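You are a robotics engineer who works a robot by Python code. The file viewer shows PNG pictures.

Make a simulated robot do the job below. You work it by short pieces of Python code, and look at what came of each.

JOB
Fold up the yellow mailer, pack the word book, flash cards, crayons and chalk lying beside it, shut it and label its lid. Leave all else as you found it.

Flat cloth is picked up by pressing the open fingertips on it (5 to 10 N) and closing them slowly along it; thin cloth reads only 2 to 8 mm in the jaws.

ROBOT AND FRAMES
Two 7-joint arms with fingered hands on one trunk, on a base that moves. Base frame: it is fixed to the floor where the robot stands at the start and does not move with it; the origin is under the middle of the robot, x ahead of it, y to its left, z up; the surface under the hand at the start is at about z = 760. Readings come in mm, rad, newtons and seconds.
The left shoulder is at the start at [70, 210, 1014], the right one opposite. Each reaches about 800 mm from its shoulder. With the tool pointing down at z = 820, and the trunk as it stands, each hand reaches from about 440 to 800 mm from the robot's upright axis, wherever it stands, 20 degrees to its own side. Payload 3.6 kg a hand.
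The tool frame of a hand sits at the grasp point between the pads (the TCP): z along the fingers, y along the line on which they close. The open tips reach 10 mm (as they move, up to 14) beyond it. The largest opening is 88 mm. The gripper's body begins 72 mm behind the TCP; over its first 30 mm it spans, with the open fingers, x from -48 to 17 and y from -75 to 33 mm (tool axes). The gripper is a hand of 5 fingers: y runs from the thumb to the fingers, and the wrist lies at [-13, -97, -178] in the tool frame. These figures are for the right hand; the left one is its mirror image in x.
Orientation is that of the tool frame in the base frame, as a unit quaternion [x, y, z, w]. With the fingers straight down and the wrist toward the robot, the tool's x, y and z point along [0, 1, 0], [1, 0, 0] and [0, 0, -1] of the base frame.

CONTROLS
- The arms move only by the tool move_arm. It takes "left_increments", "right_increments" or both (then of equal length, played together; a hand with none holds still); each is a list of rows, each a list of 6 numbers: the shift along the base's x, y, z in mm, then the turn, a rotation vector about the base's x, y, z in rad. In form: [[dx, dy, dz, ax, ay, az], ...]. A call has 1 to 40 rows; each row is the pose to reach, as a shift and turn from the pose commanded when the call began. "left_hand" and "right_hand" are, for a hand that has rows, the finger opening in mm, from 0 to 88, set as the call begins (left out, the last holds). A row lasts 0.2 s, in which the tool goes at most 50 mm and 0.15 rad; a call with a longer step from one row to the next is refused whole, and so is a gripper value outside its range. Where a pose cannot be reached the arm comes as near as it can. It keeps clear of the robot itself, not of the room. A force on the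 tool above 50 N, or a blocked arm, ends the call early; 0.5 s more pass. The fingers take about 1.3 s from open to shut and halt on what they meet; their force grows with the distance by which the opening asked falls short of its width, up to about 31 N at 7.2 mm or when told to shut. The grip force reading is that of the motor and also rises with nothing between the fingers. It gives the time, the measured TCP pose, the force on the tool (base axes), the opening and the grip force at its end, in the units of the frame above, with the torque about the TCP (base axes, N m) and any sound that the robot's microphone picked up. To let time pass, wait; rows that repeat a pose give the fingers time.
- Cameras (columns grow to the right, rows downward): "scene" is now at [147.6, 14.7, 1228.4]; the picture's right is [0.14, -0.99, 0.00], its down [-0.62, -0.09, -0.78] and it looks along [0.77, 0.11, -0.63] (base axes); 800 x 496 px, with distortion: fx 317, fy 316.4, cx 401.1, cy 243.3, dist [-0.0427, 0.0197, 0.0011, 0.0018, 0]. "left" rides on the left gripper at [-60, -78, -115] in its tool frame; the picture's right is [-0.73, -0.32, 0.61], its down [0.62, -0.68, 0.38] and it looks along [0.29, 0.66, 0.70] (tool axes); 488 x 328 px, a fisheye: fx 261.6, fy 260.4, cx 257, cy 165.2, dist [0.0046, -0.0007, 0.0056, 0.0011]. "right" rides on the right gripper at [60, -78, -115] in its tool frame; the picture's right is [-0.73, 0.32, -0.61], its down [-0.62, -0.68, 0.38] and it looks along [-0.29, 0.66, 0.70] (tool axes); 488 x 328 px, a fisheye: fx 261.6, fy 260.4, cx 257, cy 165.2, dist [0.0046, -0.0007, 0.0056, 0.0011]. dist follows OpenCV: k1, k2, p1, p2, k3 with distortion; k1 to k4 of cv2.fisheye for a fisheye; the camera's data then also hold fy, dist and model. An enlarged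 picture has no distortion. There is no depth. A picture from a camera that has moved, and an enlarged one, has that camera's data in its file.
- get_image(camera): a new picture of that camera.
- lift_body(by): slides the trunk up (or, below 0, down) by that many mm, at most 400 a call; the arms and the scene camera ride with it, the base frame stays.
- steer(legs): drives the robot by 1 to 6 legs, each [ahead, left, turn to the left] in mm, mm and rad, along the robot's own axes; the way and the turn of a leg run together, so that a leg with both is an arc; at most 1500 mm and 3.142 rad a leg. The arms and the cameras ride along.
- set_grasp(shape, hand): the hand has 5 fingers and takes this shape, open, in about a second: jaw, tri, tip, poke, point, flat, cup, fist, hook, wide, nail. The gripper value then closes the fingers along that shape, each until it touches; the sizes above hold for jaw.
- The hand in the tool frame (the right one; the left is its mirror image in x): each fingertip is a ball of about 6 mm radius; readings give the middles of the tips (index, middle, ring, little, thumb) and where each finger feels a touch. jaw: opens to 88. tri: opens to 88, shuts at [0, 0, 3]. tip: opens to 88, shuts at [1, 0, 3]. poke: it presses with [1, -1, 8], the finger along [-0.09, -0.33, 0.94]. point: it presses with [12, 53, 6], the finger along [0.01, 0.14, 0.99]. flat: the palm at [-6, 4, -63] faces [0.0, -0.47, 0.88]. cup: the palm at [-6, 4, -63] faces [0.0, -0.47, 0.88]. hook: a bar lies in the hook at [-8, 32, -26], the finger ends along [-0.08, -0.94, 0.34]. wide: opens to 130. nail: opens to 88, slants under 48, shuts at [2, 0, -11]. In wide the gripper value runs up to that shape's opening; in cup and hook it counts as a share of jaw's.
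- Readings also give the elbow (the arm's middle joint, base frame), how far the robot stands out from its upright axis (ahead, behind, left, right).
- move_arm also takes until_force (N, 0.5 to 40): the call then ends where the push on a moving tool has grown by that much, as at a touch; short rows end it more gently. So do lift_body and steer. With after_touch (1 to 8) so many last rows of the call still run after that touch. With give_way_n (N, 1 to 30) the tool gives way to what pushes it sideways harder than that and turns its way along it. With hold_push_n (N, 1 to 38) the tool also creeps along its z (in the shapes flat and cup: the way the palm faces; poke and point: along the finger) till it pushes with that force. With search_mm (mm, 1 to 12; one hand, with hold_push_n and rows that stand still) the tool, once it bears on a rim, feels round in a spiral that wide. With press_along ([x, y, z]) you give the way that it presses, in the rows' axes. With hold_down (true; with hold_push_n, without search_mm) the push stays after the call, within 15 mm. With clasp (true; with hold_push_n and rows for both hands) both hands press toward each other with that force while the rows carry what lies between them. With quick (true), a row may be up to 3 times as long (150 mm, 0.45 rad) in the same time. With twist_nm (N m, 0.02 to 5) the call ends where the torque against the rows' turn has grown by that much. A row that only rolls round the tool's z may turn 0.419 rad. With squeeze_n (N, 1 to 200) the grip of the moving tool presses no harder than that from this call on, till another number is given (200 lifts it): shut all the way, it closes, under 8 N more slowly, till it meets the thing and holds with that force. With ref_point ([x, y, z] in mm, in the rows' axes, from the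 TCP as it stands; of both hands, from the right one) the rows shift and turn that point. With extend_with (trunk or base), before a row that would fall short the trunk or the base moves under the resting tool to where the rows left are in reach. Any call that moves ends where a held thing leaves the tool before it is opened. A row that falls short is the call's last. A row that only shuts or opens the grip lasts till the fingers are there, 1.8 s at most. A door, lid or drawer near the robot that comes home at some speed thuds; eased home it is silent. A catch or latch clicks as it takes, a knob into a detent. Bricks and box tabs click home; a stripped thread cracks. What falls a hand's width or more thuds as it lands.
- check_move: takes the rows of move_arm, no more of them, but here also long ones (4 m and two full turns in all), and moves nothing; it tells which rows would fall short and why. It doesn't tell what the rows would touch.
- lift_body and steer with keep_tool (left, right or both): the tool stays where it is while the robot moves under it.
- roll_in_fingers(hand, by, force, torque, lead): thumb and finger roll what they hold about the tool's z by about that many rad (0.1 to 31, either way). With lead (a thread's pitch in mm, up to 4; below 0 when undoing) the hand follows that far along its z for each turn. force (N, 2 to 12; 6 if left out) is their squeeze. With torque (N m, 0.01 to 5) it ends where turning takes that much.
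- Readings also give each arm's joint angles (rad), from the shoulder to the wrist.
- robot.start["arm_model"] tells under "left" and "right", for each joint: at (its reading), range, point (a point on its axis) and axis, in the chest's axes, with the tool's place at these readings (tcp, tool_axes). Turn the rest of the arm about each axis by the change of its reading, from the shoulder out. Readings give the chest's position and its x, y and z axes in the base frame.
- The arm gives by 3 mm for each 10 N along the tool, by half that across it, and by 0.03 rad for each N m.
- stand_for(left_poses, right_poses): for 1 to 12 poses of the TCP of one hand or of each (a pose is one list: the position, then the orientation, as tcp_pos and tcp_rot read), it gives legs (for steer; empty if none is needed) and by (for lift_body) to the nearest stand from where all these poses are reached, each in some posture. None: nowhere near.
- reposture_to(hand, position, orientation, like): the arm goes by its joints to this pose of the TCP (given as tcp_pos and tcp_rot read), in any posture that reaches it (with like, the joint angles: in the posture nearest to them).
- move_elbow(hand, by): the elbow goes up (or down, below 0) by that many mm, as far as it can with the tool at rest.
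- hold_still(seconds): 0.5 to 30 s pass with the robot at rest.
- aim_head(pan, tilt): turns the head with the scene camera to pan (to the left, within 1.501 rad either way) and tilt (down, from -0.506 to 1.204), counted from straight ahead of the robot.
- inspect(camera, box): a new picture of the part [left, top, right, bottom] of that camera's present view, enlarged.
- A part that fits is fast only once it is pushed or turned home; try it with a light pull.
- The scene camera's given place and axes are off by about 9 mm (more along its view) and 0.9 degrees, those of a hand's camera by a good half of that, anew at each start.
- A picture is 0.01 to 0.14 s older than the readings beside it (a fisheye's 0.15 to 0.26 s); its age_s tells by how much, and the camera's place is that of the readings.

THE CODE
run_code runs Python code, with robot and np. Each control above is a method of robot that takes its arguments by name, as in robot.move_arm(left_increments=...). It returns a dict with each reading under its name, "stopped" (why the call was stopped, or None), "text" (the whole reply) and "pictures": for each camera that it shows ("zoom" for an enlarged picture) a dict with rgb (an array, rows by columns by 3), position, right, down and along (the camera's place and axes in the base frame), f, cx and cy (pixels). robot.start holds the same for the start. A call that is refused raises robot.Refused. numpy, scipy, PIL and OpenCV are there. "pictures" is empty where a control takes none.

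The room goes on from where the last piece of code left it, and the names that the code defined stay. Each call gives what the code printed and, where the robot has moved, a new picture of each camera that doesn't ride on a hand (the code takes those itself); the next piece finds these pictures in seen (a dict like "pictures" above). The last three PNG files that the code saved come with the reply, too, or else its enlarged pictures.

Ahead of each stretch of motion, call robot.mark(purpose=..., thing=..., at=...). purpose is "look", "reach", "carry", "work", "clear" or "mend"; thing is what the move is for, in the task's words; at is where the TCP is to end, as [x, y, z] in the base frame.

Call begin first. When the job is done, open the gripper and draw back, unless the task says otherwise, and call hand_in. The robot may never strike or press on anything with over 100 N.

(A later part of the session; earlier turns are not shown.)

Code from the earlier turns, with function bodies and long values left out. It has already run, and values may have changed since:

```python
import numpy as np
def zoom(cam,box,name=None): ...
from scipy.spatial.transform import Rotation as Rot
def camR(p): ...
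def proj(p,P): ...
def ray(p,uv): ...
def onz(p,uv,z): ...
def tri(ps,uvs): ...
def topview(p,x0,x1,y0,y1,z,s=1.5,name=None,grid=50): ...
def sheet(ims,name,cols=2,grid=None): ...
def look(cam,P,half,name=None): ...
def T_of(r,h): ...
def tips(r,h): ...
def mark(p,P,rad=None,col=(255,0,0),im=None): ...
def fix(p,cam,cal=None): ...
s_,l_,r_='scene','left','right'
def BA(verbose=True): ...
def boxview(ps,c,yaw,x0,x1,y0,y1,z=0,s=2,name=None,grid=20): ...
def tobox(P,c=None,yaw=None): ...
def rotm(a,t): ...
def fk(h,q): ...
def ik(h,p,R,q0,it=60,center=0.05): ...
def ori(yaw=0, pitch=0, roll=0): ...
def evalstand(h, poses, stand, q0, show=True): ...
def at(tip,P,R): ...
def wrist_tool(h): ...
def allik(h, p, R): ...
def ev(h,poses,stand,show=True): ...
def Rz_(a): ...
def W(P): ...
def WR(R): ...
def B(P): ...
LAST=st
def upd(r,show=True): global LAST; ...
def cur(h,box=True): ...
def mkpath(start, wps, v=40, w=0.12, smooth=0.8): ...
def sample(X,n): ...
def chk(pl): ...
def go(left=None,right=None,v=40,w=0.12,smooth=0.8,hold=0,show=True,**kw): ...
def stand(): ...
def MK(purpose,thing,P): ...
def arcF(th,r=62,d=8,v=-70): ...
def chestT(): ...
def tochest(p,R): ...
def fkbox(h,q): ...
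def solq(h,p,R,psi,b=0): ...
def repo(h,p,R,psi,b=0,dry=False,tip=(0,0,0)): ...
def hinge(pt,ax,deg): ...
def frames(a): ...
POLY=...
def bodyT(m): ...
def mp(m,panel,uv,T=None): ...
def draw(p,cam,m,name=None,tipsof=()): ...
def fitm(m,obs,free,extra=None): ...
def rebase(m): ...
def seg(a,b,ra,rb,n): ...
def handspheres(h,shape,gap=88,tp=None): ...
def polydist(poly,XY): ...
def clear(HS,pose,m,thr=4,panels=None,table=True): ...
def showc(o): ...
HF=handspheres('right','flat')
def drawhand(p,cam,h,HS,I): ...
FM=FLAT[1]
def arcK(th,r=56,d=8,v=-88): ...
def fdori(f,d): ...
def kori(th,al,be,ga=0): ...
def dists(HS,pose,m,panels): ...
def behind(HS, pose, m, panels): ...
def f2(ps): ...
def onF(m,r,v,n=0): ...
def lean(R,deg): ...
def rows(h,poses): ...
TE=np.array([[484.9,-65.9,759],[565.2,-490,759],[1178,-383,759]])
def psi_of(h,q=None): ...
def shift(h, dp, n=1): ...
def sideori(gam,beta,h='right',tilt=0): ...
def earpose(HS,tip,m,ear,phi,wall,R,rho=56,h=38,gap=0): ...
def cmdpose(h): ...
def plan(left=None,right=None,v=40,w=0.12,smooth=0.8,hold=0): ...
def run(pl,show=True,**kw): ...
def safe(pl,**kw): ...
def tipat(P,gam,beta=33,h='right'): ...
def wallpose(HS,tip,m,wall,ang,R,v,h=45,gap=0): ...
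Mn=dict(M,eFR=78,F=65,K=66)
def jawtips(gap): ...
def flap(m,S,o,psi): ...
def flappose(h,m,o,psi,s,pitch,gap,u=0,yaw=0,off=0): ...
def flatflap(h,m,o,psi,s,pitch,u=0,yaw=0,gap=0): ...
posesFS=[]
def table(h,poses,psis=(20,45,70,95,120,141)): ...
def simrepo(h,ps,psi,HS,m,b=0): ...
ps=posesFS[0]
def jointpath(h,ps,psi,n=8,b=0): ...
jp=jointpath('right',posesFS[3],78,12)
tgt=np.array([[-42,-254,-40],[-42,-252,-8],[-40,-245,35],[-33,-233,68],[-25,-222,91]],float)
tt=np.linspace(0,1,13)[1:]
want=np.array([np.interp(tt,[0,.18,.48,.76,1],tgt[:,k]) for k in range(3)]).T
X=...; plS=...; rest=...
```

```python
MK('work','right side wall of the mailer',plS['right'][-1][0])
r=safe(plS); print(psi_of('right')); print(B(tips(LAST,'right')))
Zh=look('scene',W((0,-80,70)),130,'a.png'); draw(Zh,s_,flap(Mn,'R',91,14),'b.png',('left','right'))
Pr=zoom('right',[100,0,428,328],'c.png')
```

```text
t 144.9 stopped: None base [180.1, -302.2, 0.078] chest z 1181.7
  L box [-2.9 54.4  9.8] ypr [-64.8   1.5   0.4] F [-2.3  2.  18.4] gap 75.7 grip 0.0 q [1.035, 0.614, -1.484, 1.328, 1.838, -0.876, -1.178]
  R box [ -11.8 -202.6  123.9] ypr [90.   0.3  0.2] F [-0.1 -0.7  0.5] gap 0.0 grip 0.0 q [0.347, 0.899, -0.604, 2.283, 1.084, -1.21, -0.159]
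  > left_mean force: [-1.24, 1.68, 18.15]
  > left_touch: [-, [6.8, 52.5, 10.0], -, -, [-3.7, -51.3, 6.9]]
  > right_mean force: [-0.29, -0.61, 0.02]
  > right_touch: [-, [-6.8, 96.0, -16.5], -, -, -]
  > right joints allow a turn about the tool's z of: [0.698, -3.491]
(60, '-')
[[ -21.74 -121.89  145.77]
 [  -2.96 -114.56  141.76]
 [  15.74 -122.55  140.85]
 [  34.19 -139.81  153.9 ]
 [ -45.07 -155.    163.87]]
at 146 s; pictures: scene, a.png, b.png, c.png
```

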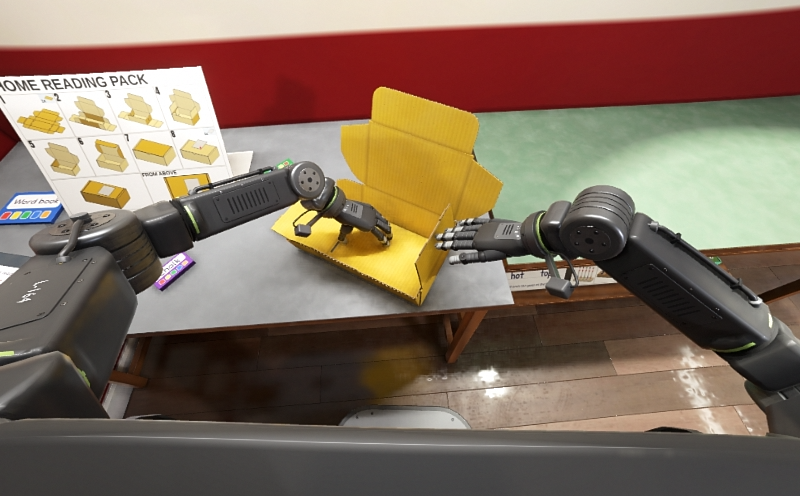

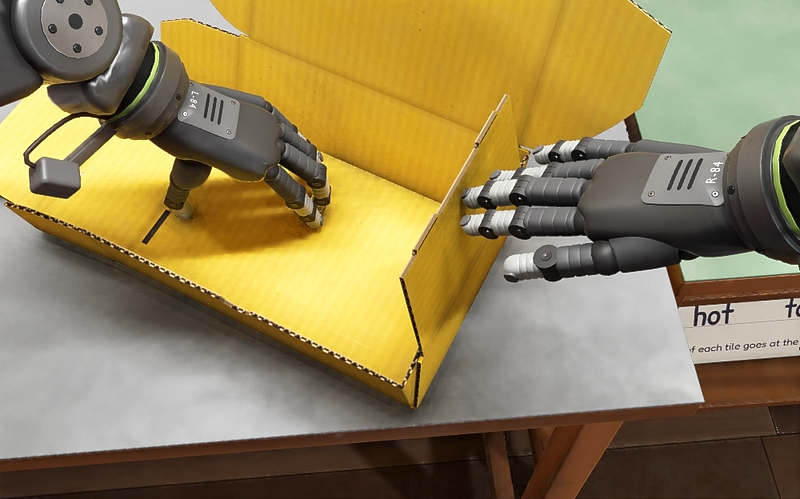

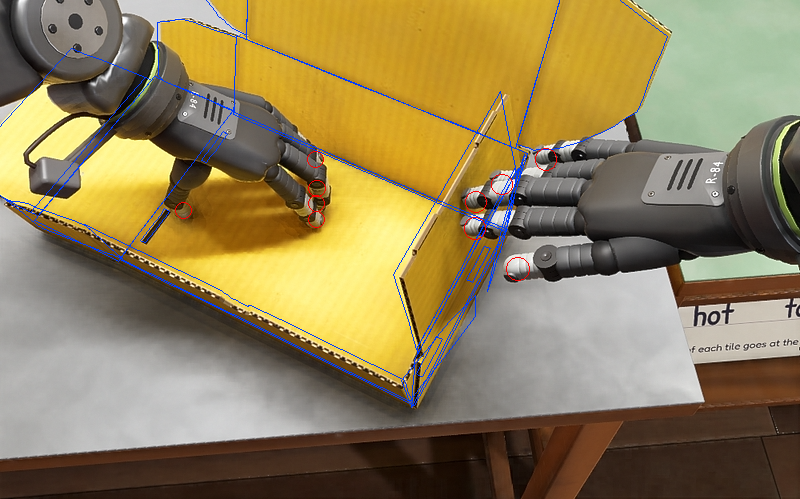

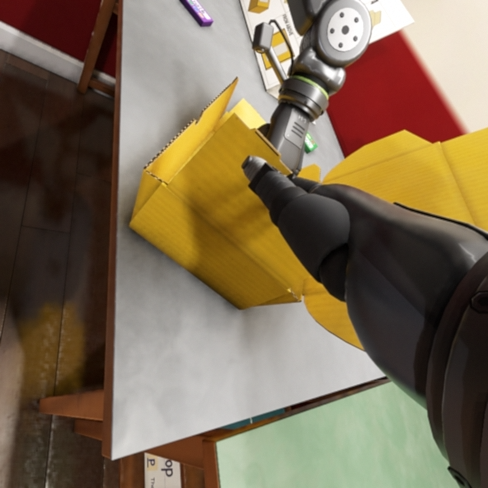

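```python
MK('work','right inner wall of the mailer',cur('right')[0])
r=upd(robot.set_grasp(shape='jaw',hand='right'))
ROLL=[(91,14,54,50),(93,30,55,48),(94,50,55,44)]
wp=[flappose('right',Mn,o,psi,s,pt,60)[0] for o,psi,s,pt in ROLL]
pl=plan(right=wp,v=10,w=0.11,smooth=0.5,hold=3)
HJ60=handspheres('right','jaw',60)
for b in pl['right']: print(np.round(b[0]+b[1]@jawtips(60)[1]),np.round(b[0]+b[1]@jawtips(60)[4]))
chk(pl)
```

```text
t 146.6 stopped: None base [180.1, -302.2, 0.078] chest z 1181.7
  L box [-2.9 54.4  9.8] ypr [-64.8   1.6   0.4] F [-1.5  1.1 18.9] gap 75.7 grip 0.1 q [1.035, 0.614, -1.484, 1.328, 1.838, -0.876, -1.178]
  R box [ -12.1 -202.4  123.6] ypr [90.   0.3  0.2] F [-0.7 -1.   1. ] gap 81.1 grip 0.1 q [0.347, 0.897, -0.606, 2.281, 1.084, -1.21, -0.159]
  > left_touch: [-, [6.6, 52.1, 9.6], -, -, [-3.4, -52.0, 7.3]]
  > right_touch: [-, [-9.6, 62.7, -11.9], -, -, -]
[  -3. -164.  118.] [ -12. -236.  117.]
[  -3. -156.  120.] [ -12. -228.  112.]
[  -2. -149.  123.] [ -11. -219.  107.]
[  -2. -141.  125.] [ -11. -210.  102.]
[  -2. -134.  127.] [ -11. -200.   97.]
[  -1. -128.  129.] [ -10. -190.   92.]
[  -1. -121.  131.] [ -10. -179.   88.]
[  -0. -116.  133.] [  -9. -169.   84.]
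[  -0. -109.  134.] [  -9. -158.   80.]
[   0. -100.  133.] [  -9. -149.   79.]
[  0. -90. 130.] [  -9. -140.   78.]
[  0. -81. 125.] [  -9. -132.   74.]
[  0. -73. 120.] [  -9. -125.   70.]
[  0. -70. 118.] [  -9. -123.   69.]
[  0. -70. 118.] [  -9. -123.   69.]
[  0. -70. 118.] [  -9. -123.   69.]
[  0. -70. 118.] [  -9. -123.   69.]
17 rows: every row is in reach
right fingertips at the last pose, as now bent (base frame): [[623.0, -274.0, 891.0], [636.0, -279.0, 890.0], [649.0, -283.0, 895.0], [657.0, -302.0, 905.0], [596.0, -339.0, 824.0]]
at 147 s; pictures: scene
```

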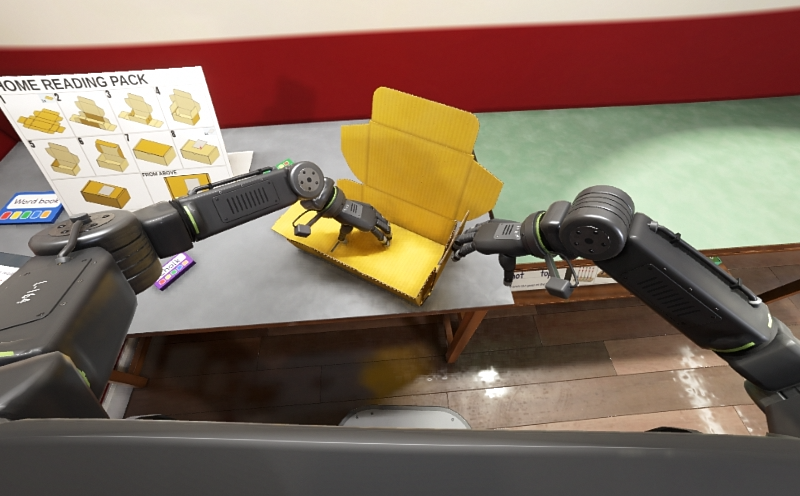

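```python
ROLL=[(91,14,54,48),(93,30,55,46),(94,52,55,42)]
wp=[flappose('right',Mn,o,psi,s,pt,72)[0] for o,psi,s,pt in ROLL]
MK('work','right inner wall of the mailer',wp[-1][0])
r=safe(plan(right=wp,v=10,w=0.11,smooth=0.5,hold=3),right_hand=72)
print(B(tips(LAST,'right')))
Zh=look('scene',W((0,-80,70)),110,'a.png'); draw(Zh,s_,flap(Mn,'R',94,52),'b.png',('left','right'))
Pl=look('left',W((0,-100,60)),110,'c.png')
```

```text
t 150.6 stopped: None base [180.1, -302.2, 0.078] chest z 1181.7
  L box [-1.8 52.7  8.9] ypr [-65.1   1.    0.4] F [-0.6 -0.5 18.1] gap 75.2 grip 0.1 q [1.038, 0.611, -1.489, 1.326, 1.833, -0.878, -1.171]
  R box [  -4.8 -103.5   91.5] ypr [90.  42.  -0.1] F [ 0.2 -2.   1.4] gap 73.1 grip 0.1 q [0.073, 0.665, -0.56, 1.944, 1.665, -0.494, -1.107]
  > left_mean force: [-0.92, -0.31, 17.98]
  > left_touch: [-, [7.0, 52.1, 8.7], -, -, [-4.4, -51.3, 7.8]]
  > right_mean force: [-0.8, -1.72, 1.26]
  > right_touch: [-, [-8.1, 43.4, 10.0], -, -, -]
  > right joints allow a turn about the tool's z of: [0.175, -4.712]
[[  -9.86  -71.07  117.31]
 [   4.24  -68.95  117.22]
 [  18.03  -72.85  119.65]
 [  31.12  -80.58  128.87]
 [  -4.35 -133.92   60.69]]
at 152 s; pictures: scene, a.png, b.png, c.png
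```

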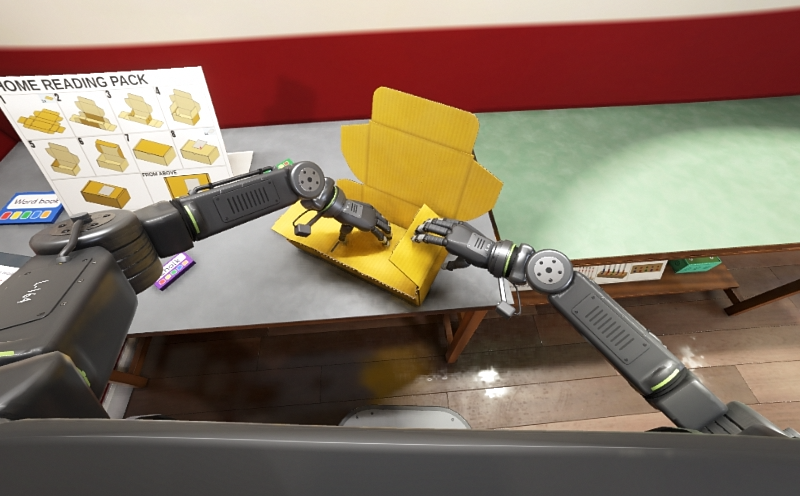

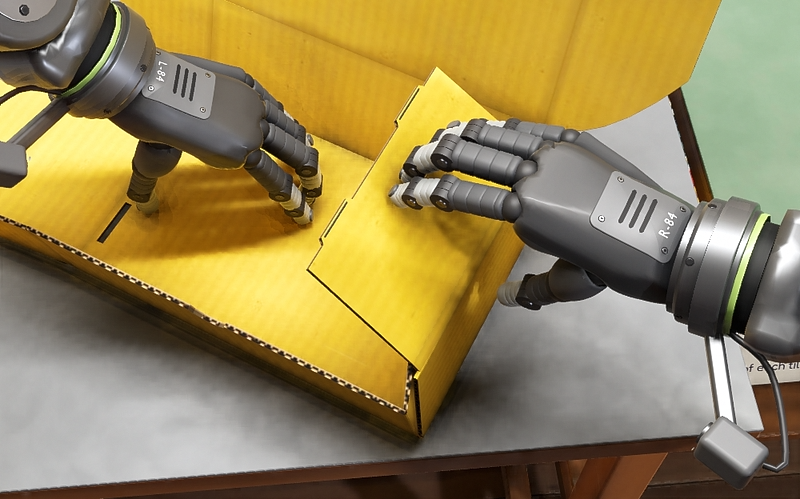

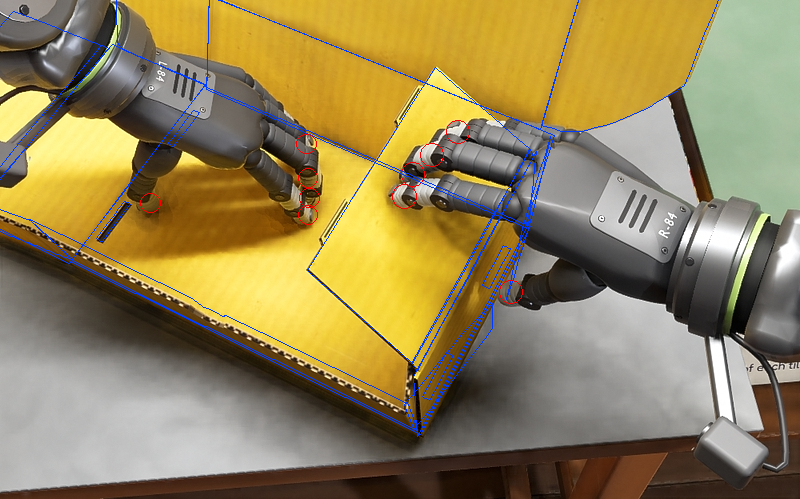

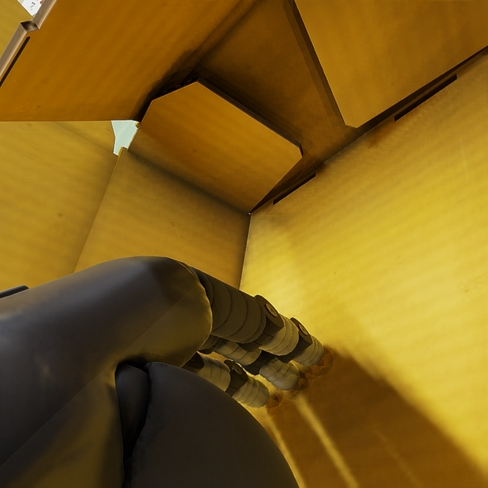

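```python
Mr=flap(dict(Mn,eKR=97,eFR=97),'R',94,52)
obs=[(l_,Pl,'eKR',(146.7,-163),(194,82)),(l_,Pl,'eKR',(134,-187.7),(300,148)),(l_,Pl,'K',(151.7,-116),(122,148)),(l_,Pl,'eFR',(-83,-187.7),(345,125)),(l_,Pl,'base',(40.5,-111.75),(294,189)),(l_,Pl,'base',(-40.5,-111.75),(426,99)),(s_,Zh,'F',(-151.5,-116),(405,410))]
print(proj(fix(Pl,l_),W(mp(Mr,'eKR',POLY['eKR']))).round(), proj(fix(Pl,l_),W(mp(Mr,'eFR',POLY['eFR']))).round())
draw(Pl,l_,Mr,'a.png')
```

```text
[[242. 223.]
 [303. 150.]
 [300. 141.]
 [202.  73.]
 [154.  97.]
 [123. 159.]] [[ 491.   52.]
 [ 344.  127.]
 [ 334.  124.]
 [ 277.    5.]
 [ 321.  -78.]
 [ 457. -187.]]
at 152 s; pictures: a.png
```

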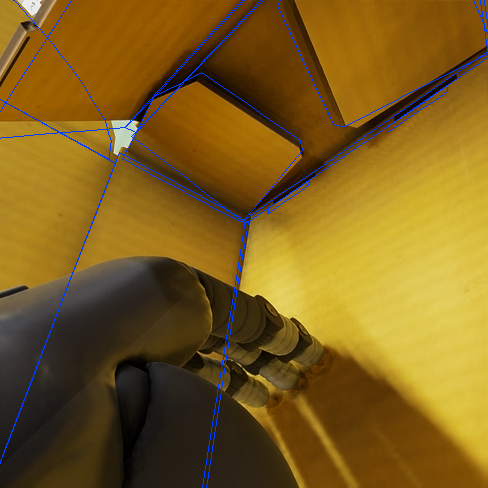

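```python
def rollpose(h,psi,s,gap,o=91,u=0,tv=None):
    S='R' if h=='right' else 'L'; sv=-1 if h=='right' else 1; mm=flap(Mn,S,o,psi); tp=jawtips(gap)*[-sv,1,1]
    P=mp(mm,'i'+S,[(u,sv*(200.5+s),-9.5)])[0]; tv=(127-(o-90)*0.8) if tv is None else tv
    D=np.linalg.norm((tp[1]-tp[4])[1:]); dv=tv-abs(P[1]); a=np.degrees(np.arccos(min(1,dv/D)))+np.degrees(np.arctan2(tp[1][2]-tp[4][2],tp[1][1]-tp[4][1]))
    R=ori(-90*sv,a); ps=at(tp[1],P,R); print(psi,'finger',np.round(P),'thumb',np.round(ps[0]+R@tp[4]),'pitch',round(a),showc(clear(handspheres(h,'jaw',gap),ps,mm,3,['o'+S,'b'+S,'i'+S,'F','K','lid','w'+S])))
    return ps
wp=[rollpose('right',72,50,58,93,4),rollpose('right',100,48,58,92,4)]
MK('work','right inner wall of the mailer',wp[-1][0])
r=safe(plan(right=wp,v=7,w=0.08,smooth=0.4,hold=3),right_hand=58,squeeze_n=10)
print(B(tips(LAST,'right')))
Zh=look('scene',W((0,-80,70)),110,'a.png'); draw(Zh,s_,flap(Mn,'R',92,100),'b.png',('left','right'))
Pl=look('left',W((0,-100,60)),110,'c.png')
```

```text
72 finger [  4. -64. 100.] thumb [  -5. -125.   63.] pitch 32 middle_tip/iR:0 index_tip/iR:0.4 thumb_tip/oR:1 ring_tip/iR:2.9
100 finger [  4. -62.  76.] thumb [  -5. -125.   45.] pitch 27 thumb_tip/oR:0 middle_tip/iR:0 index_tip/iR:0.1 ring_tip/iR:2.3
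t 154.5 stopped: None base [180.1, -302.2, 0.078] chest z 1182.3
  L box [-2.4 52.7  8.9] ypr [-65.    1.    0.4] F [-0.   1.1 16.7] gap 75.2 grip 0.0 q [1.037, 0.611, -1.489, 1.325, 1.833, -0.876, -1.173]
  R box [ -6.9 -94.5  69.6] ypr [90.2 27.8 -0.1] F [-0.5 -3.3 12.6] gap 60.9 grip 0.1 q [0.232, 0.672, -0.705, 1.96, 1.169, -0.609, -0.571]
  > left_mean force: [0.62, 0.38, 16.43]
  > left_touch: [-, [7.4, 51.1, 8.8], -, -, [-4.1, -50.7, 6.4]]
  > right_mean force: [-2.28, -4.2, 12.97]
  > right_touch: [[4.9, 33.2, 7.1], [-9.0, 38.2, 9.4], -, -, -]
  > right joints allow a turn about the tool's z of: [1.222, -4.538]
[[ -12.09  -61.16   82.59]
 [   2.6   -60.47   83.75]
 [  16.11  -63.93   86.33]
 [  29.    -66.85   96.67]
 [  -6.05 -124.85   50.77]]
at 155 s; pictures: scene, a.png, b.png, c.png
```

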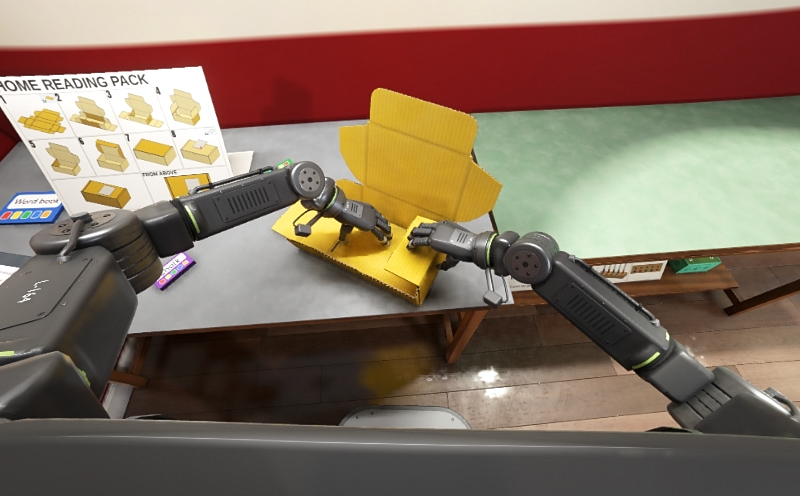

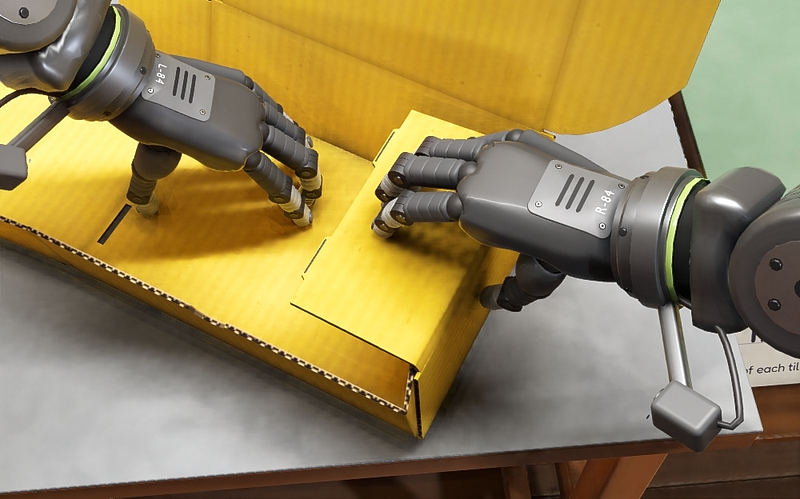

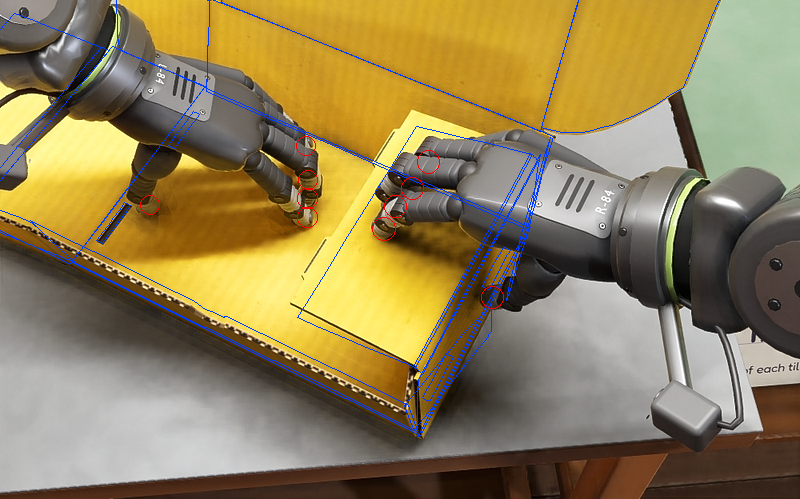

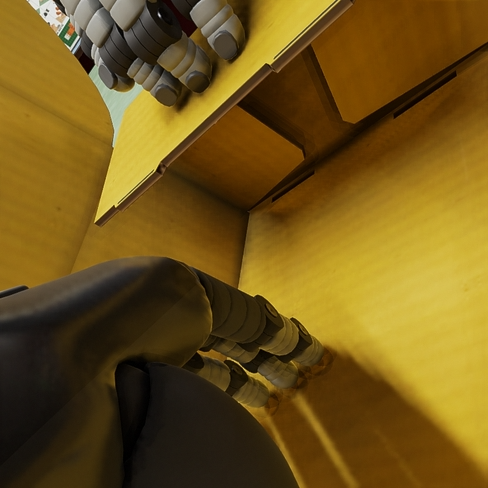

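```python
Mn=dict(Mn,F=75,K=74,eKR=98,eFR=98)
def cornerpose(m,o,psi,s,u,yaw,pitch,gap,roll=0,off=0):
    mm=flap(m,'R',o,psi); R=ori(yaw,pitch,roll); tp=jawtips(gap); HS=handspheres('right','jaw',gap)
    P=mp(mm,'iR',[(u,-(200.5+s),-9.5),(u,-(200.5+s),-8.5)]); n=P[1]-P[0]; ps=at(tp[1],P[0],R); sel=np.isin(HS[1],['index_tip','middle_tip','ring_tip','little_tip'])
    for i in range(3):
        X,o_=behind((HS[0][sel],HS[1][sel]),ps,mm,['iR']); ps=(ps[0]-n*(o_['iR'].max()+off),R)
    print(psi,yaw,'finger',np.round(ps[0]+R@tp[1]),'thumb',np.round(ps[0]+R@tp[4]),showc(clear(HS,ps,mm,5)))
    return ps
wpP=[cornerpose(Mn,92,82,52,-5,88,25,88),cornerpose(Mn,92,80,52,-38,70,25,88),cornerpose(Mn,92,80,50,-44,50,25,88),cornerpose(Mn,92,80,50,-42,30,25,88)]
M90=dict(Mn,F=90,K=90,eKR=90,eFR=90)
pc1=cornerpose(M90,90.5,82,50,-32,30,31,58); pc2=cornerpose(M90,90.5,105,52,-29,30,16,58,-6); pc3=cornerpose(M90,90.5,122,52,-27,30,8,58,-12)
ev('right',wpP+[pc1,pc2,pc3],stand())
chk(plan(right=wpP,v=9,w=0.1,smooth=0.5))
def wingpose(K,gap=0,yaw=-20,pitch=25,opening=88):
    mm=dict(Mn,K=K); R=ori(yaw,pitch); tp=jawtips(opening)*[-1,1,1]
    P=mp(mm,'wL',[(258,152,-9.5-gap)])[0]; ps=at(tp[1],P,R); print(K,np.round(ps[0]),showc(clear(handspheres('left','jaw',opening),ps,mm,8))); return ps
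wl=[wingpose(74,12),wingpose(74),wingpose(95)]; ev('left',wl,stand())
```

```text
82 88 finger [ -5. -61.  92.] thumb [ -17. -152.   52.] middle_tip/iR:0 index_tip/iR:0.6 ring_tip/iR:2.9
80 70 finger [-38. -61.  94.] thumb [ -78. -144.   54.] index_tip/iR:0 middle_tip/iR:0 ring_tip/iR:3.5
80 50 finger [-44. -63.  94.] thumb [-110. -127.   54.] index_tip/iR:0 middle_tip/iR:0.6 ring_tip/iR:4.7
80 30 finger [-42. -63.  95.] thumb [-126. -101.   54.] index_tip/iR:0 middle_tip/iR:1.1
82 30 finger [-32. -65.  95.] thumb [-89. -88.  60.] index_tip/iR:-0 middle_tip/iR:1.3 thumb_tip/F:4.3
105 30 finger [-29. -60.  72.] thumb [-91. -88.  53.] middle_tip/iR:0 ring_tip/iR:0.9 index_tip/iR:2.1
122 30 finger [-27. -63.  57.] thumb [-91. -92.  47.] ring_tip/iR:0 middle_tip/iR:1.3
    [ -16. -107.   74.] | - m0.48 psi 29 [-3..128] | + m0.48 psi 29 [-3..128]
    [ -62. -102.   76.] | - m0.27 psi -9 [-9..122] | + m0.20 psi -9 [-9..122]
    [-81. -93.  76.] | - m0.24 psi -18 [-18..74] | + m0.18 psi 38 [-6..74]
    [-87. -79.  76.] | - m0.35 psi -15 [-15..11] | + m0.35 psi -15 [-15..11]
    [-65. -74.  82.] | - m0.39 psi -15 [-15..20] | + m0.39 psi -15 [-15..20]
    [-64. -71.  67.] | - m0.07 psi -3 [-3..0] | + m0.07 psi -3 [-3..0]
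    [-62. -73.  57.] | - m-0.14 psi 2 [] | + m-0.14 psi 2 []
16 rows: every row is in reach
right fingertips at the last pose, as now bent (base frame): [[579.0, -249.0, 849.0], [582.0, -263.0, 851.0], [578.0, -278.0, 851.0], [576.0, -291.0, 860.0], [518.0, -263.0, 821.0]]
74 [ 95. 160. 151.] index/wL:-5.7 middle/wL:-1.7 ring/wL:2 index_tip/wL:5.6
74 [ 84. 160. 154.] middle/wL:-7.3 index_tip/wL:-6.4 ring/wL:-5.5 index/wL:-5.4 middle_tip/wL:0 little_tip/wL:0.9 ring_tip/wL:3.3 little/wL:3.3
95 [ 18. 160. 161.] index/wL:-7.9 index_tip/wL:-6.4 middle/wL:-2.2 middle_tip/wL:-0 ring/wL:0.2 ring_tip/wL:4.3 little_tip/wL:5.1 little/wL:6.8
    [ 95. 160. 151.] | - m1.00 psi 83 [-12..128] | + m0.78 psi 99 [-12..128]
    [ 84. 160. 154.] | - m1.02 psi 83 [-9..128] | + m0.75 psi 101 [-9..128]
    [ 18. 160. 161.] | - m0.80 psi 68 [5..126] | + m0.64 psi 104 [5..126]
at 157 s; pictures: scene
```

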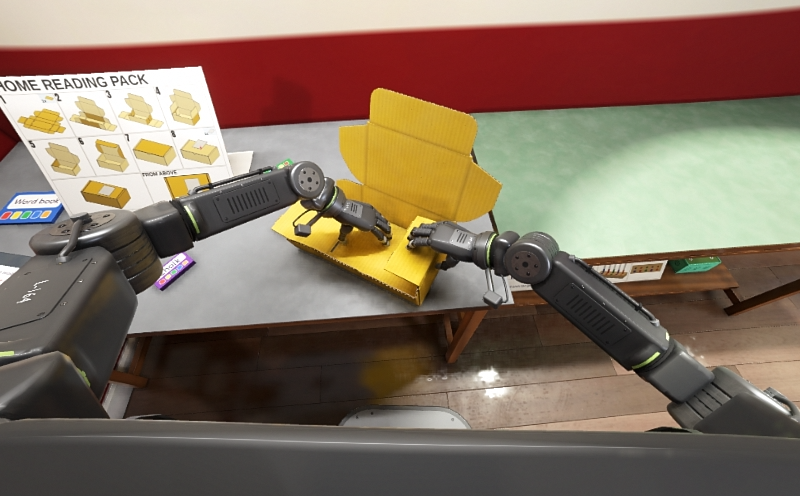

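```python
wpP=[cornerpose(Mn,92,82,52,-5,88,25,88),cornerpose(Mn,92,80,52,-38,70,25,88),cornerpose(Mn,92,80,50,-44,52,26,88),cornerpose(Mn,92,80,50,-42,36,27,88)]
pc1=cornerpose(M90,90.5,82,50,-31,36,32,58); pc2=cornerpose(M90,90.5,105,53,-30,36,25,58); pc3=cornerpose(M90,90.5,122,56,-30,36,20,58)
ev('right',[pc1,pc2,pc3],stand())
HJL88=handspheres('left','jaw',88)
def wingpose(K,gap=0,yaw=-10,pitch=5,ln=-25):
    mm=dict(Mn,K=K); R=lean(ori(yaw,pitch),ln); tp=jawtips(88)*[-1,1,1]
    P=mp(mm,'wL',[(256,148,-9.5),(256,148,-8.5)]); n=P[1]-P[0]; ps=at(tp[1],P[0],R); sel=np.array([s.split('_')[0] in('index','middle','ring','little') for s in HJL88[1]])
    for i in range(4):
        X,o=behind((HJL88[0][sel],HJL88[1][sel]),ps,mm,['wL','lid']); ps=(ps[0]-n*(max(o['wL'].max(),o['lid'].max())+gap),R)
    print(K,np.round(ps[0]),'tip',np.round(ps[0]+R@tp[1]),showc(clear(HJL88,ps,mm,10))); return ps
wl=[wingpose(74,12),wingpose(74),wingpose(85),wingpose(95)]; ev('left',wl,stand())
chk(plan(right=wpP+[pc1,pc2,pc3],v=15,w=0.12,smooth=0.5))
```

```text
82 88 finger [ -5. -61.  92.] thumb [ -17. -152.   52.] middle_tip/iR:0 index_tip/iR:0.6 ring_tip/iR:2.9
80 70 finger [-38. -61.  94.] thumb [ -78. -144.   54.] index_tip/iR:0 middle_tip/iR:0 ring_tip/iR:3.5
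80 52 finger [-44. -63.  94.] thumb [-107. -129.   52.] index_tip/iR:0 middle_tip/iR:0.6 ring_tip/iR:4.6
80 36 finger [-42. -63.  95.] thumb [-120. -109.   51.] index_tip/iR:0 middle_tip/iR:1
82 36 finger [-31. -65.  95.] thumb [-85. -93.  58.] index_tip/iR:0 thumb_tip/F:0.1 middle_tip/iR:1.2 thumb/F:5
105 36 finger [-30. -59.  72.] thumb [-87. -90.  44.] ring_tip/iR:-0 middle_tip/iR:0.6 thumb_tip/F:2.3 index_tip/iR:3.8
122 36 finger [-30. -58.  57.] thumb [-89. -90.  34.] ring_tip/iR:0 little_tip/iR:3.5 middle_tip/iR:4 thumb_tip/F:4.1
    [-63. -77.  81.] | - m0.35 psi -18 [-18..36] | + m0.35 psi -18 [-18..36]
    [-63. -72.  63.] | - m0.39 psi -15 [-15..36] | + m0.39 psi -12 [-15..36]
    [-64. -72.  51.] | - m0.40 psi -12 [-12..32] | + m0.33 psi -12 [-12..32]
74 [ 99. 151. 167.] tip [150. 149. 165.] index/wL:9.4
74 [ 88. 151. 170.] tip [139. 149. 168.] index/wL:-0.6 index_tip/wL:3.1 ring/wL:6 middle/wL:6.8 middle_tip/wL:8.8
85 [ 50. 150. 179.] tip [101. 148. 177.] index_tip/wL:0 index/wL:0.3 middle_tip/wL:4.5 ring/wL:6.4 middle/wL:6.9 ring_tip/wL:7.9 little_tip/wL:9.8
95 [ 18. 150. 180.] tip [ 68. 148. 178.] index_tip/wL:0 index/wL:2.3 middle_tip/wL:3.3 ring_tip/wL:6.2 middle/wL:7.3 ring/wL:8 little_tip/wL:9.6
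    [ 99. 151. 167.] | - m0.61 psi 92 [23..117] | + m0.52 psi 113 [23..128]
    [ 88. 151. 170.] | - m0.62 psi 92 [27..117] | + m0.50 psi 113 [27..128]
    [ 50. 150. 179.] | - m0.66 psi 95 [32..119] | + m0.45 psi 113 [32..128]
    [ 18. 150. 180.] | - m0.71 psi 95 [38..119] | + m0.42 psi 113 [38..128]
15 rows: every row is in reach
right fingertips at the last pose, as now bent (base frame): [[603.0, -248.0, 821.0], [607.0, -261.0, 823.0], [605.0, -276.0, 824.0], [606.0, -289.0, 833.0], [540.0, -268.0, 799.0]]
at 159 s; pictures: scene
```

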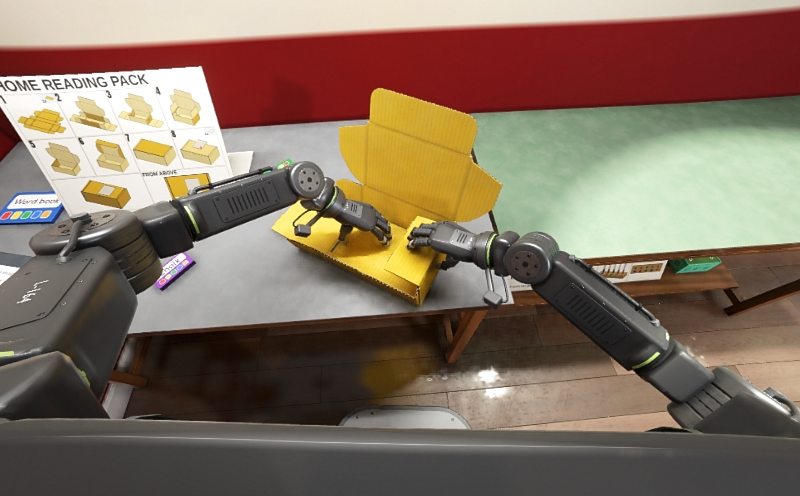

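```python
MK('mend','front wall of the mailer',wpP[-1][0])
r=safe(plan(right=wpP,v=9,w=0.1,smooth=0.5,hold=1),right_hand=88)
print(B(tips(LAST,'right')))
Zh=look('scene',W((0,-80,70)),110); draw(Zh,s_,flap(Mn,'R',92,80),'a.png',('left','right'))
Pl=look('left',W((0,-100,60)),110,'b.png')
Pr=zoom('right',[100,0,428,328],'c.png')
```

```text
t 164.3 stopped: None base [180.1, -302.2, 0.078] chest z 1183.0
  L box [-3.  54.3  9.1] ypr [-64.8   1.4   0.4] F [ 0.9 -0.9 18.5] gap 76.0 grip 0.0 q [1.038, 0.613, -1.487, 1.33, 1.834, -0.876, -1.169]
  R box [-84.7 -82.2  73.9] ypr [36.2 26.9 -0.1] F [0.5 0.9 0.8] gap 84.9 grip 0.0 q [-0.415, -0.01, -0.688, 2.201, -0.766, -0.843, 0.518]
  > left_touch: [-, [6.1, 52.6, 9.5], -, -, [-4.3, -51.0, 7.2]]
  > right_touch: [[6.0, 47.7, 5.8], -, -, -, -]
  > right joints allow a turn about the tool's z of: [0.0, -4.538]
[[ -52.48  -51.06   94.75]
 [ -42.42  -62.9    94.11]
 [ -35.32  -73.68   96.49]
 [ -35.83  -90.53  108.96]
 [-120.6  -107.96   50.76]]
at 165 s; pictures: scene, a.png, b.png, c.png
```

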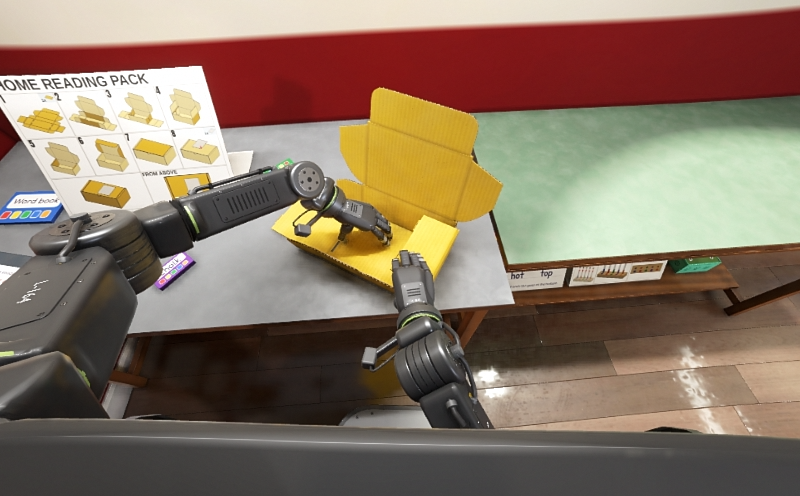

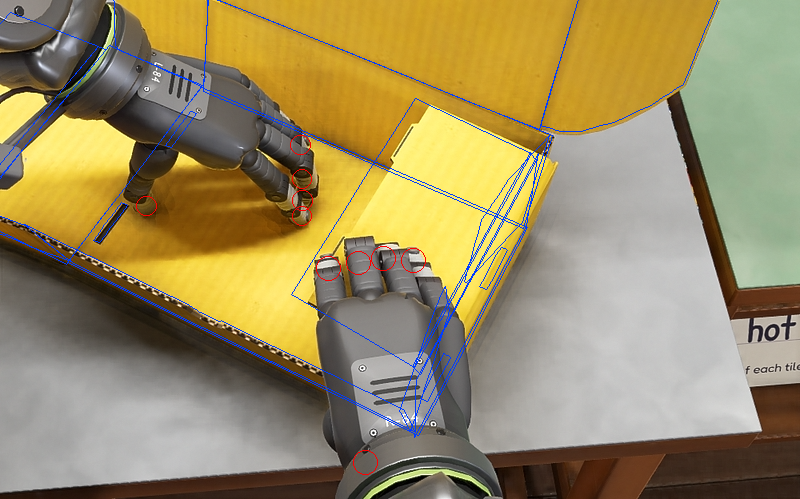

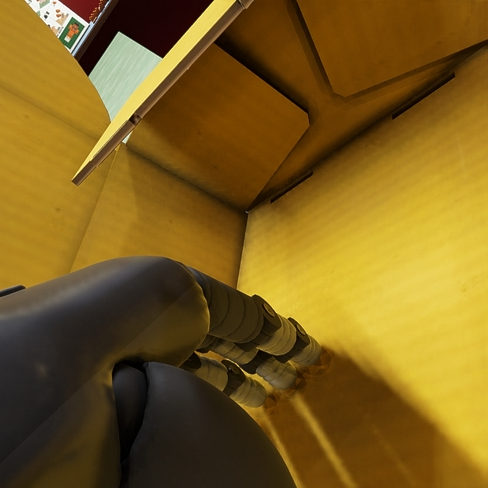

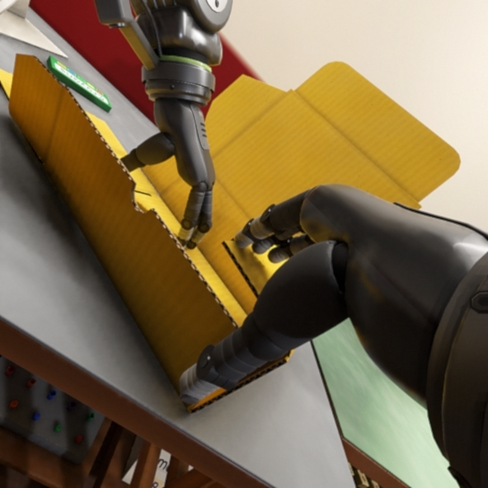

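```python
def fitflap(m,S,obs,free):
    m=dict(m); m['psi']=m['b'+S]+m['i'+S]
    def ex(mm): return [(mm['b'+S]-mm['i'+S])*0.05]
    return fitm(m,obs,['o'+S,'b'+S,'i'+S]+free,ex)
obs=[(s_,Zh,'iR',(71.5,-273.2),(427,107)),(s_,Zh,'oR',(78,-194),(557,163)),(l_,Pl,'iR',(71.5,-273.2),(73,181)),(l_,Pl,'eKR',(84,-187.7),(309,124)),(l_,Pl,'eFR',(-83,-187.7),(333,92)),(r_,Pr,'eFL',(-133.5,187.7),(15,55)),(r_,Pr,'F',(-151.5,10),(133,181)),(r_,Pr,'wL',(272.5,173.5),(245,75)),(r_,Pr,'lid',(301.5,-107.5),(424,207))]
Mx=fitflap(flap(Mn,'R',82,90),'R',obs,['F','K','eKR','eFR'])
draw(Zh,s_,Mx,'a.png',('right',)); draw(Pr,r_,Mx,'b.png',('right',)); draw(Pl,l_,Mx,'c.png',('right',))
print(mp(Mx,'iR',[(0,-200.5),(0,-273.2)]))
```

```text
{'oR': 83.4, 'bR': 45.3, 'iR': 42.0, 'F': 75.0, 'K': 73.7, 'eKR': 89.2, 'eFR': 81.0} res mm [ 3.9 -1.5  0.1 -0.6 -1.3  3.5 -4.7 -0.4 -0.   0.  -0.  -3.2  0.9  0.3 -3.8 -3.  -4.8 -2.6  0.2]
[[   0.   -122.81   77.09]
 [   0.    -51.06   88.79]]
at 165 s; pictures: a.png, b.png, c.png
```

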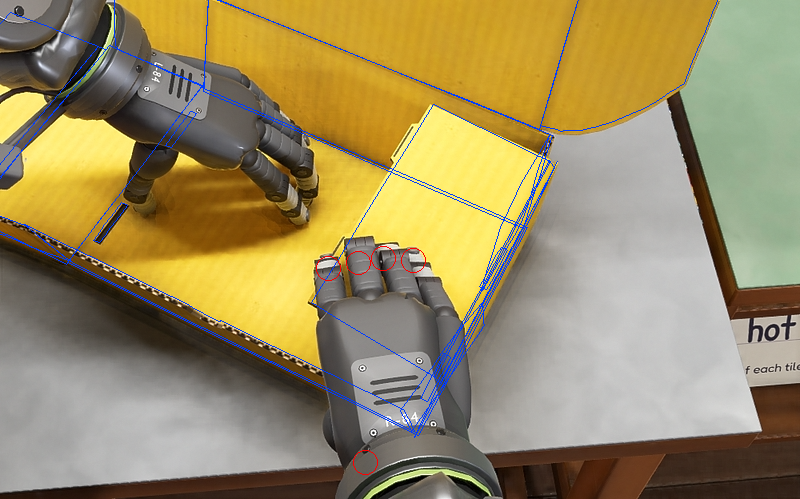

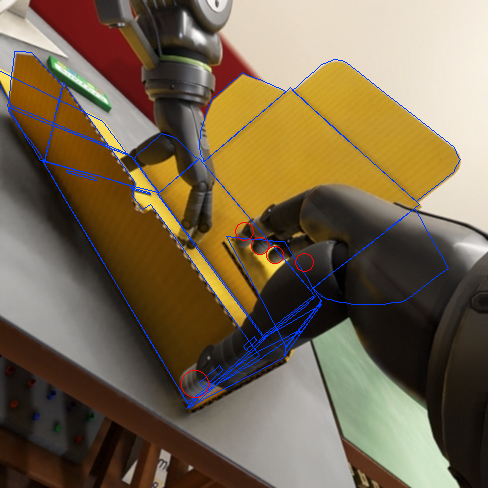

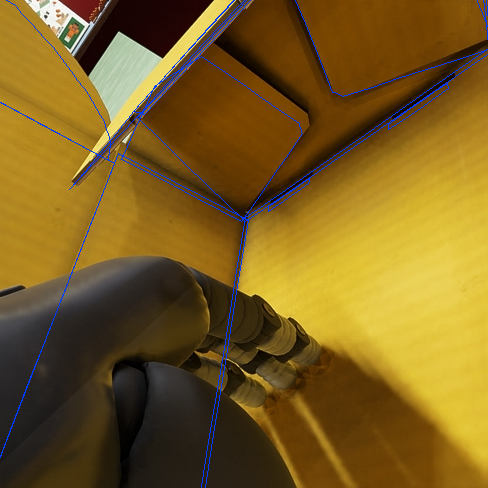

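```python
M88=dict(Mn,F=88,K=88,eKR=88,eFR=88)
pc1=cornerpose(M88,86,86,55,-33,36,32,58)
MK('mend','front wall of the mailer',pc1[0])
r=safe(plan(right=[pc1],v=9,w=0.1,smooth=0.25,hold=3),right_hand=58)
print(B(tips(LAST,'right')))
Zh=look('scene',W((0,-30,70)),140); draw(Zh,s_,flap(M88,'R',86,86),'a.png',('left','right'))
Pl=look('left',W((0,-100,60)),110,'b.png')
Pr=zoom('right',[100,0,428,328]); draw(Pr,r_,flap(M88,'R',86,86),'c.png')
g=cur('left')
wpL=[(g[0]+[0,3,35],g[1],20),((-5,95,130),ori(-45,0)),(wl[0][0]+[-45,25,50],wl[0][1]),(wl[0][0]+[3,18,42],wl[0][1]),wl[0]+(18,)]
plL=plan(left=wpL,v=35,smooth=0.6)
for a in plL['left']: print(np.round(a[0]),showc(clear(HJL88,a,flap(dict(M88,K=74),'R',86,86),8)))
chk(plL)
```

```text
86 36 finger [-33. -67.  96.] thumb [-87. -95.  60.] thumb_tip/F:-0 index_tip/iR:0 middle_tip/iR:1.3 thumb/F:4.6
t 167.2 stopped: None base [180.1, -302.2, 0.078] chest z 1182.8
  L box [-2.9 54.1  8.9] ypr [-64.8   1.3   0.4] F [ 0.9 -1.8 17.6] gap 75.9 grip 0.0 q [1.037, 0.611, -1.487, 1.325, 1.834, -0.876, -1.173]
  R box [-67.  -77.6  82.7] ypr [36. 32.  0.] F [-1.2  1.1  0.7] gap 59.3 grip 0.1 q [-0.316, 0.098, -0.733, 2.178, -0.819, -0.846, 0.691]
  > left_mean force: [0.58, -1.06, 17.51]
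  > left_touch: [-, [7.2, 52.9, 8.9], -, -, [-4.1, -51.7, 6.7]]
  > right_mean force: [-0.93, 0.28, 0.73]
  > right_touch: [[6.1, 32.3, 8.7], -, -, -, [-2.7, -32.0, 4.5]]
  > right joints allow a turn about the tool's z of: [0.175, -4.538]
[[-45.26 -53.89  97.2 ]
 [-35.62 -67.66  98.42]
 [-29.3  -79.38 101.43]
 [-26.93 -90.77 110.  ]
 [-89.84 -94.26  60.42]]
[-5. 55.  5.] middle_tip/base:-4.8 index_tip/base:-3.8 thumb_tip/base:-3.5 middle_tip/table:-1.8 ring_tip/base:-1.7 index_tip/table:-0.8 thumb_tip/table:-0.5 ring_tip/table:1.3 middle/base:4.7 index/base:5.2 thumb/base:5.5 ring/base:7.2 middle/table:7.7
[-4. 56. 23.] 
[-3. 59. 44.] 
[-4. 69. 72.] 
[ -4.  82. 101.] 
[ -3.  95. 128.] 
[  5. 109. 145.] 
[ 15. 122. 159.] 
[ 24. 135. 173.] 
[ 34. 148. 187.] 
[ 43. 161. 201.] 
[ 55. 172. 213.] 
[ 84. 172. 212.] 
[101. 166. 201.] 
[101. 159. 185.] 
[100. 152. 170.] 
[ 99. 151. 167.] 
17 rows: every row is in reach
left fingertips at the last pose, as now bent (base frame): [[847.0, -151.0, 934.0], [854.0, -141.0, 927.0], [862.0, -129.0, 923.0], [869.0, -112.0, 933.0], [768.0, -96.0, 925.0]]
at 169 s; pictures: scene, a.png, b.png, c.png
```

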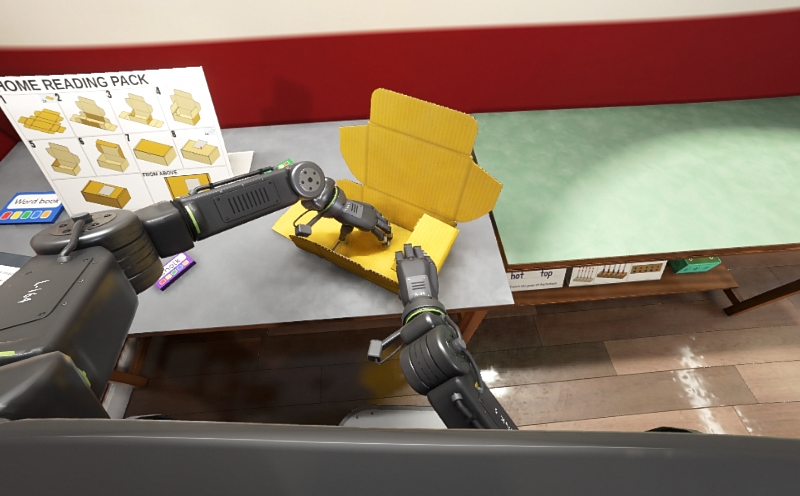

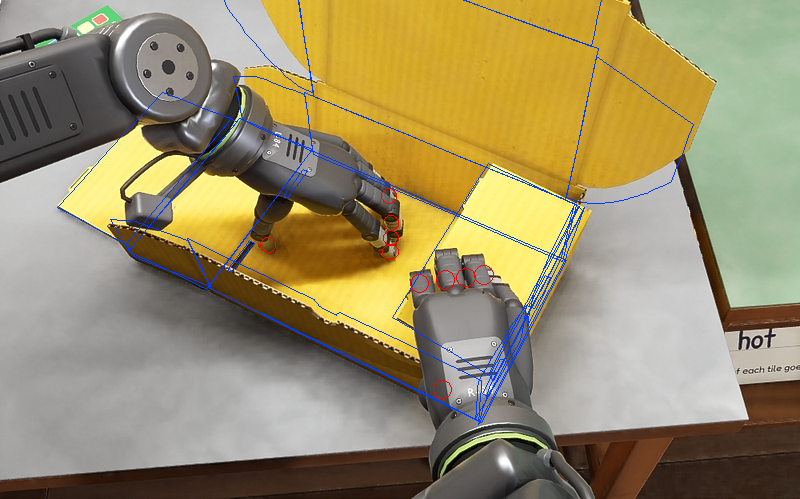

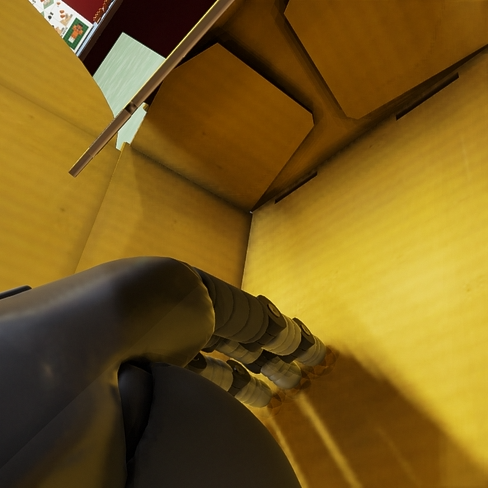

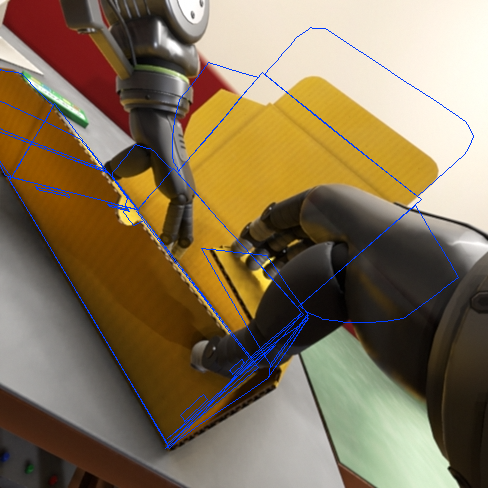

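```python
MK('mend','lid of the mailer',wl[0][0])
r=safe(plL)
Zh=look('scene',W((20,0,90)),170); draw(Zh,s_,flap(dict(M88,K=74,F=83),'R',84,85),'a.png',('left','right'))
Pr=zoom('right',[100,0,428,328]); draw(Pr,r_,flap(dict(M88,K=74,F=83),'R',84,85),'b.png',('left',))
```

```text
t 173.5 stopped: None base [180.1, -302.2, 0.078] chest z 1183.4
  L box [101.5 152.  168.9] ypr [-12.8   5.6 -24.9] F [-0.1 -0.   0.3] gap 80.3 grip 0.0 q [1.258, 0.607, -1.328, 1.054, 1.974, -0.902, -0.353]
  R box [-65.8 -78.2  82.1] ypr [35.9 31.8  0.1] F [ 0.1 -0.7  0.7] gap 58.3 grip 0.1 q [-0.319, 0.098, -0.735, 2.182, -0.822, -0.845, 0.693]
  > right_touch: [[5.5, 32.7, 7.8], -, -, -, [-3.9, -31.2, 4.4]]
  > left joints allow a turn about the tool's z of: [0.524, -1.92]
at 174 s; pictures: scene, a.png, b.png
```

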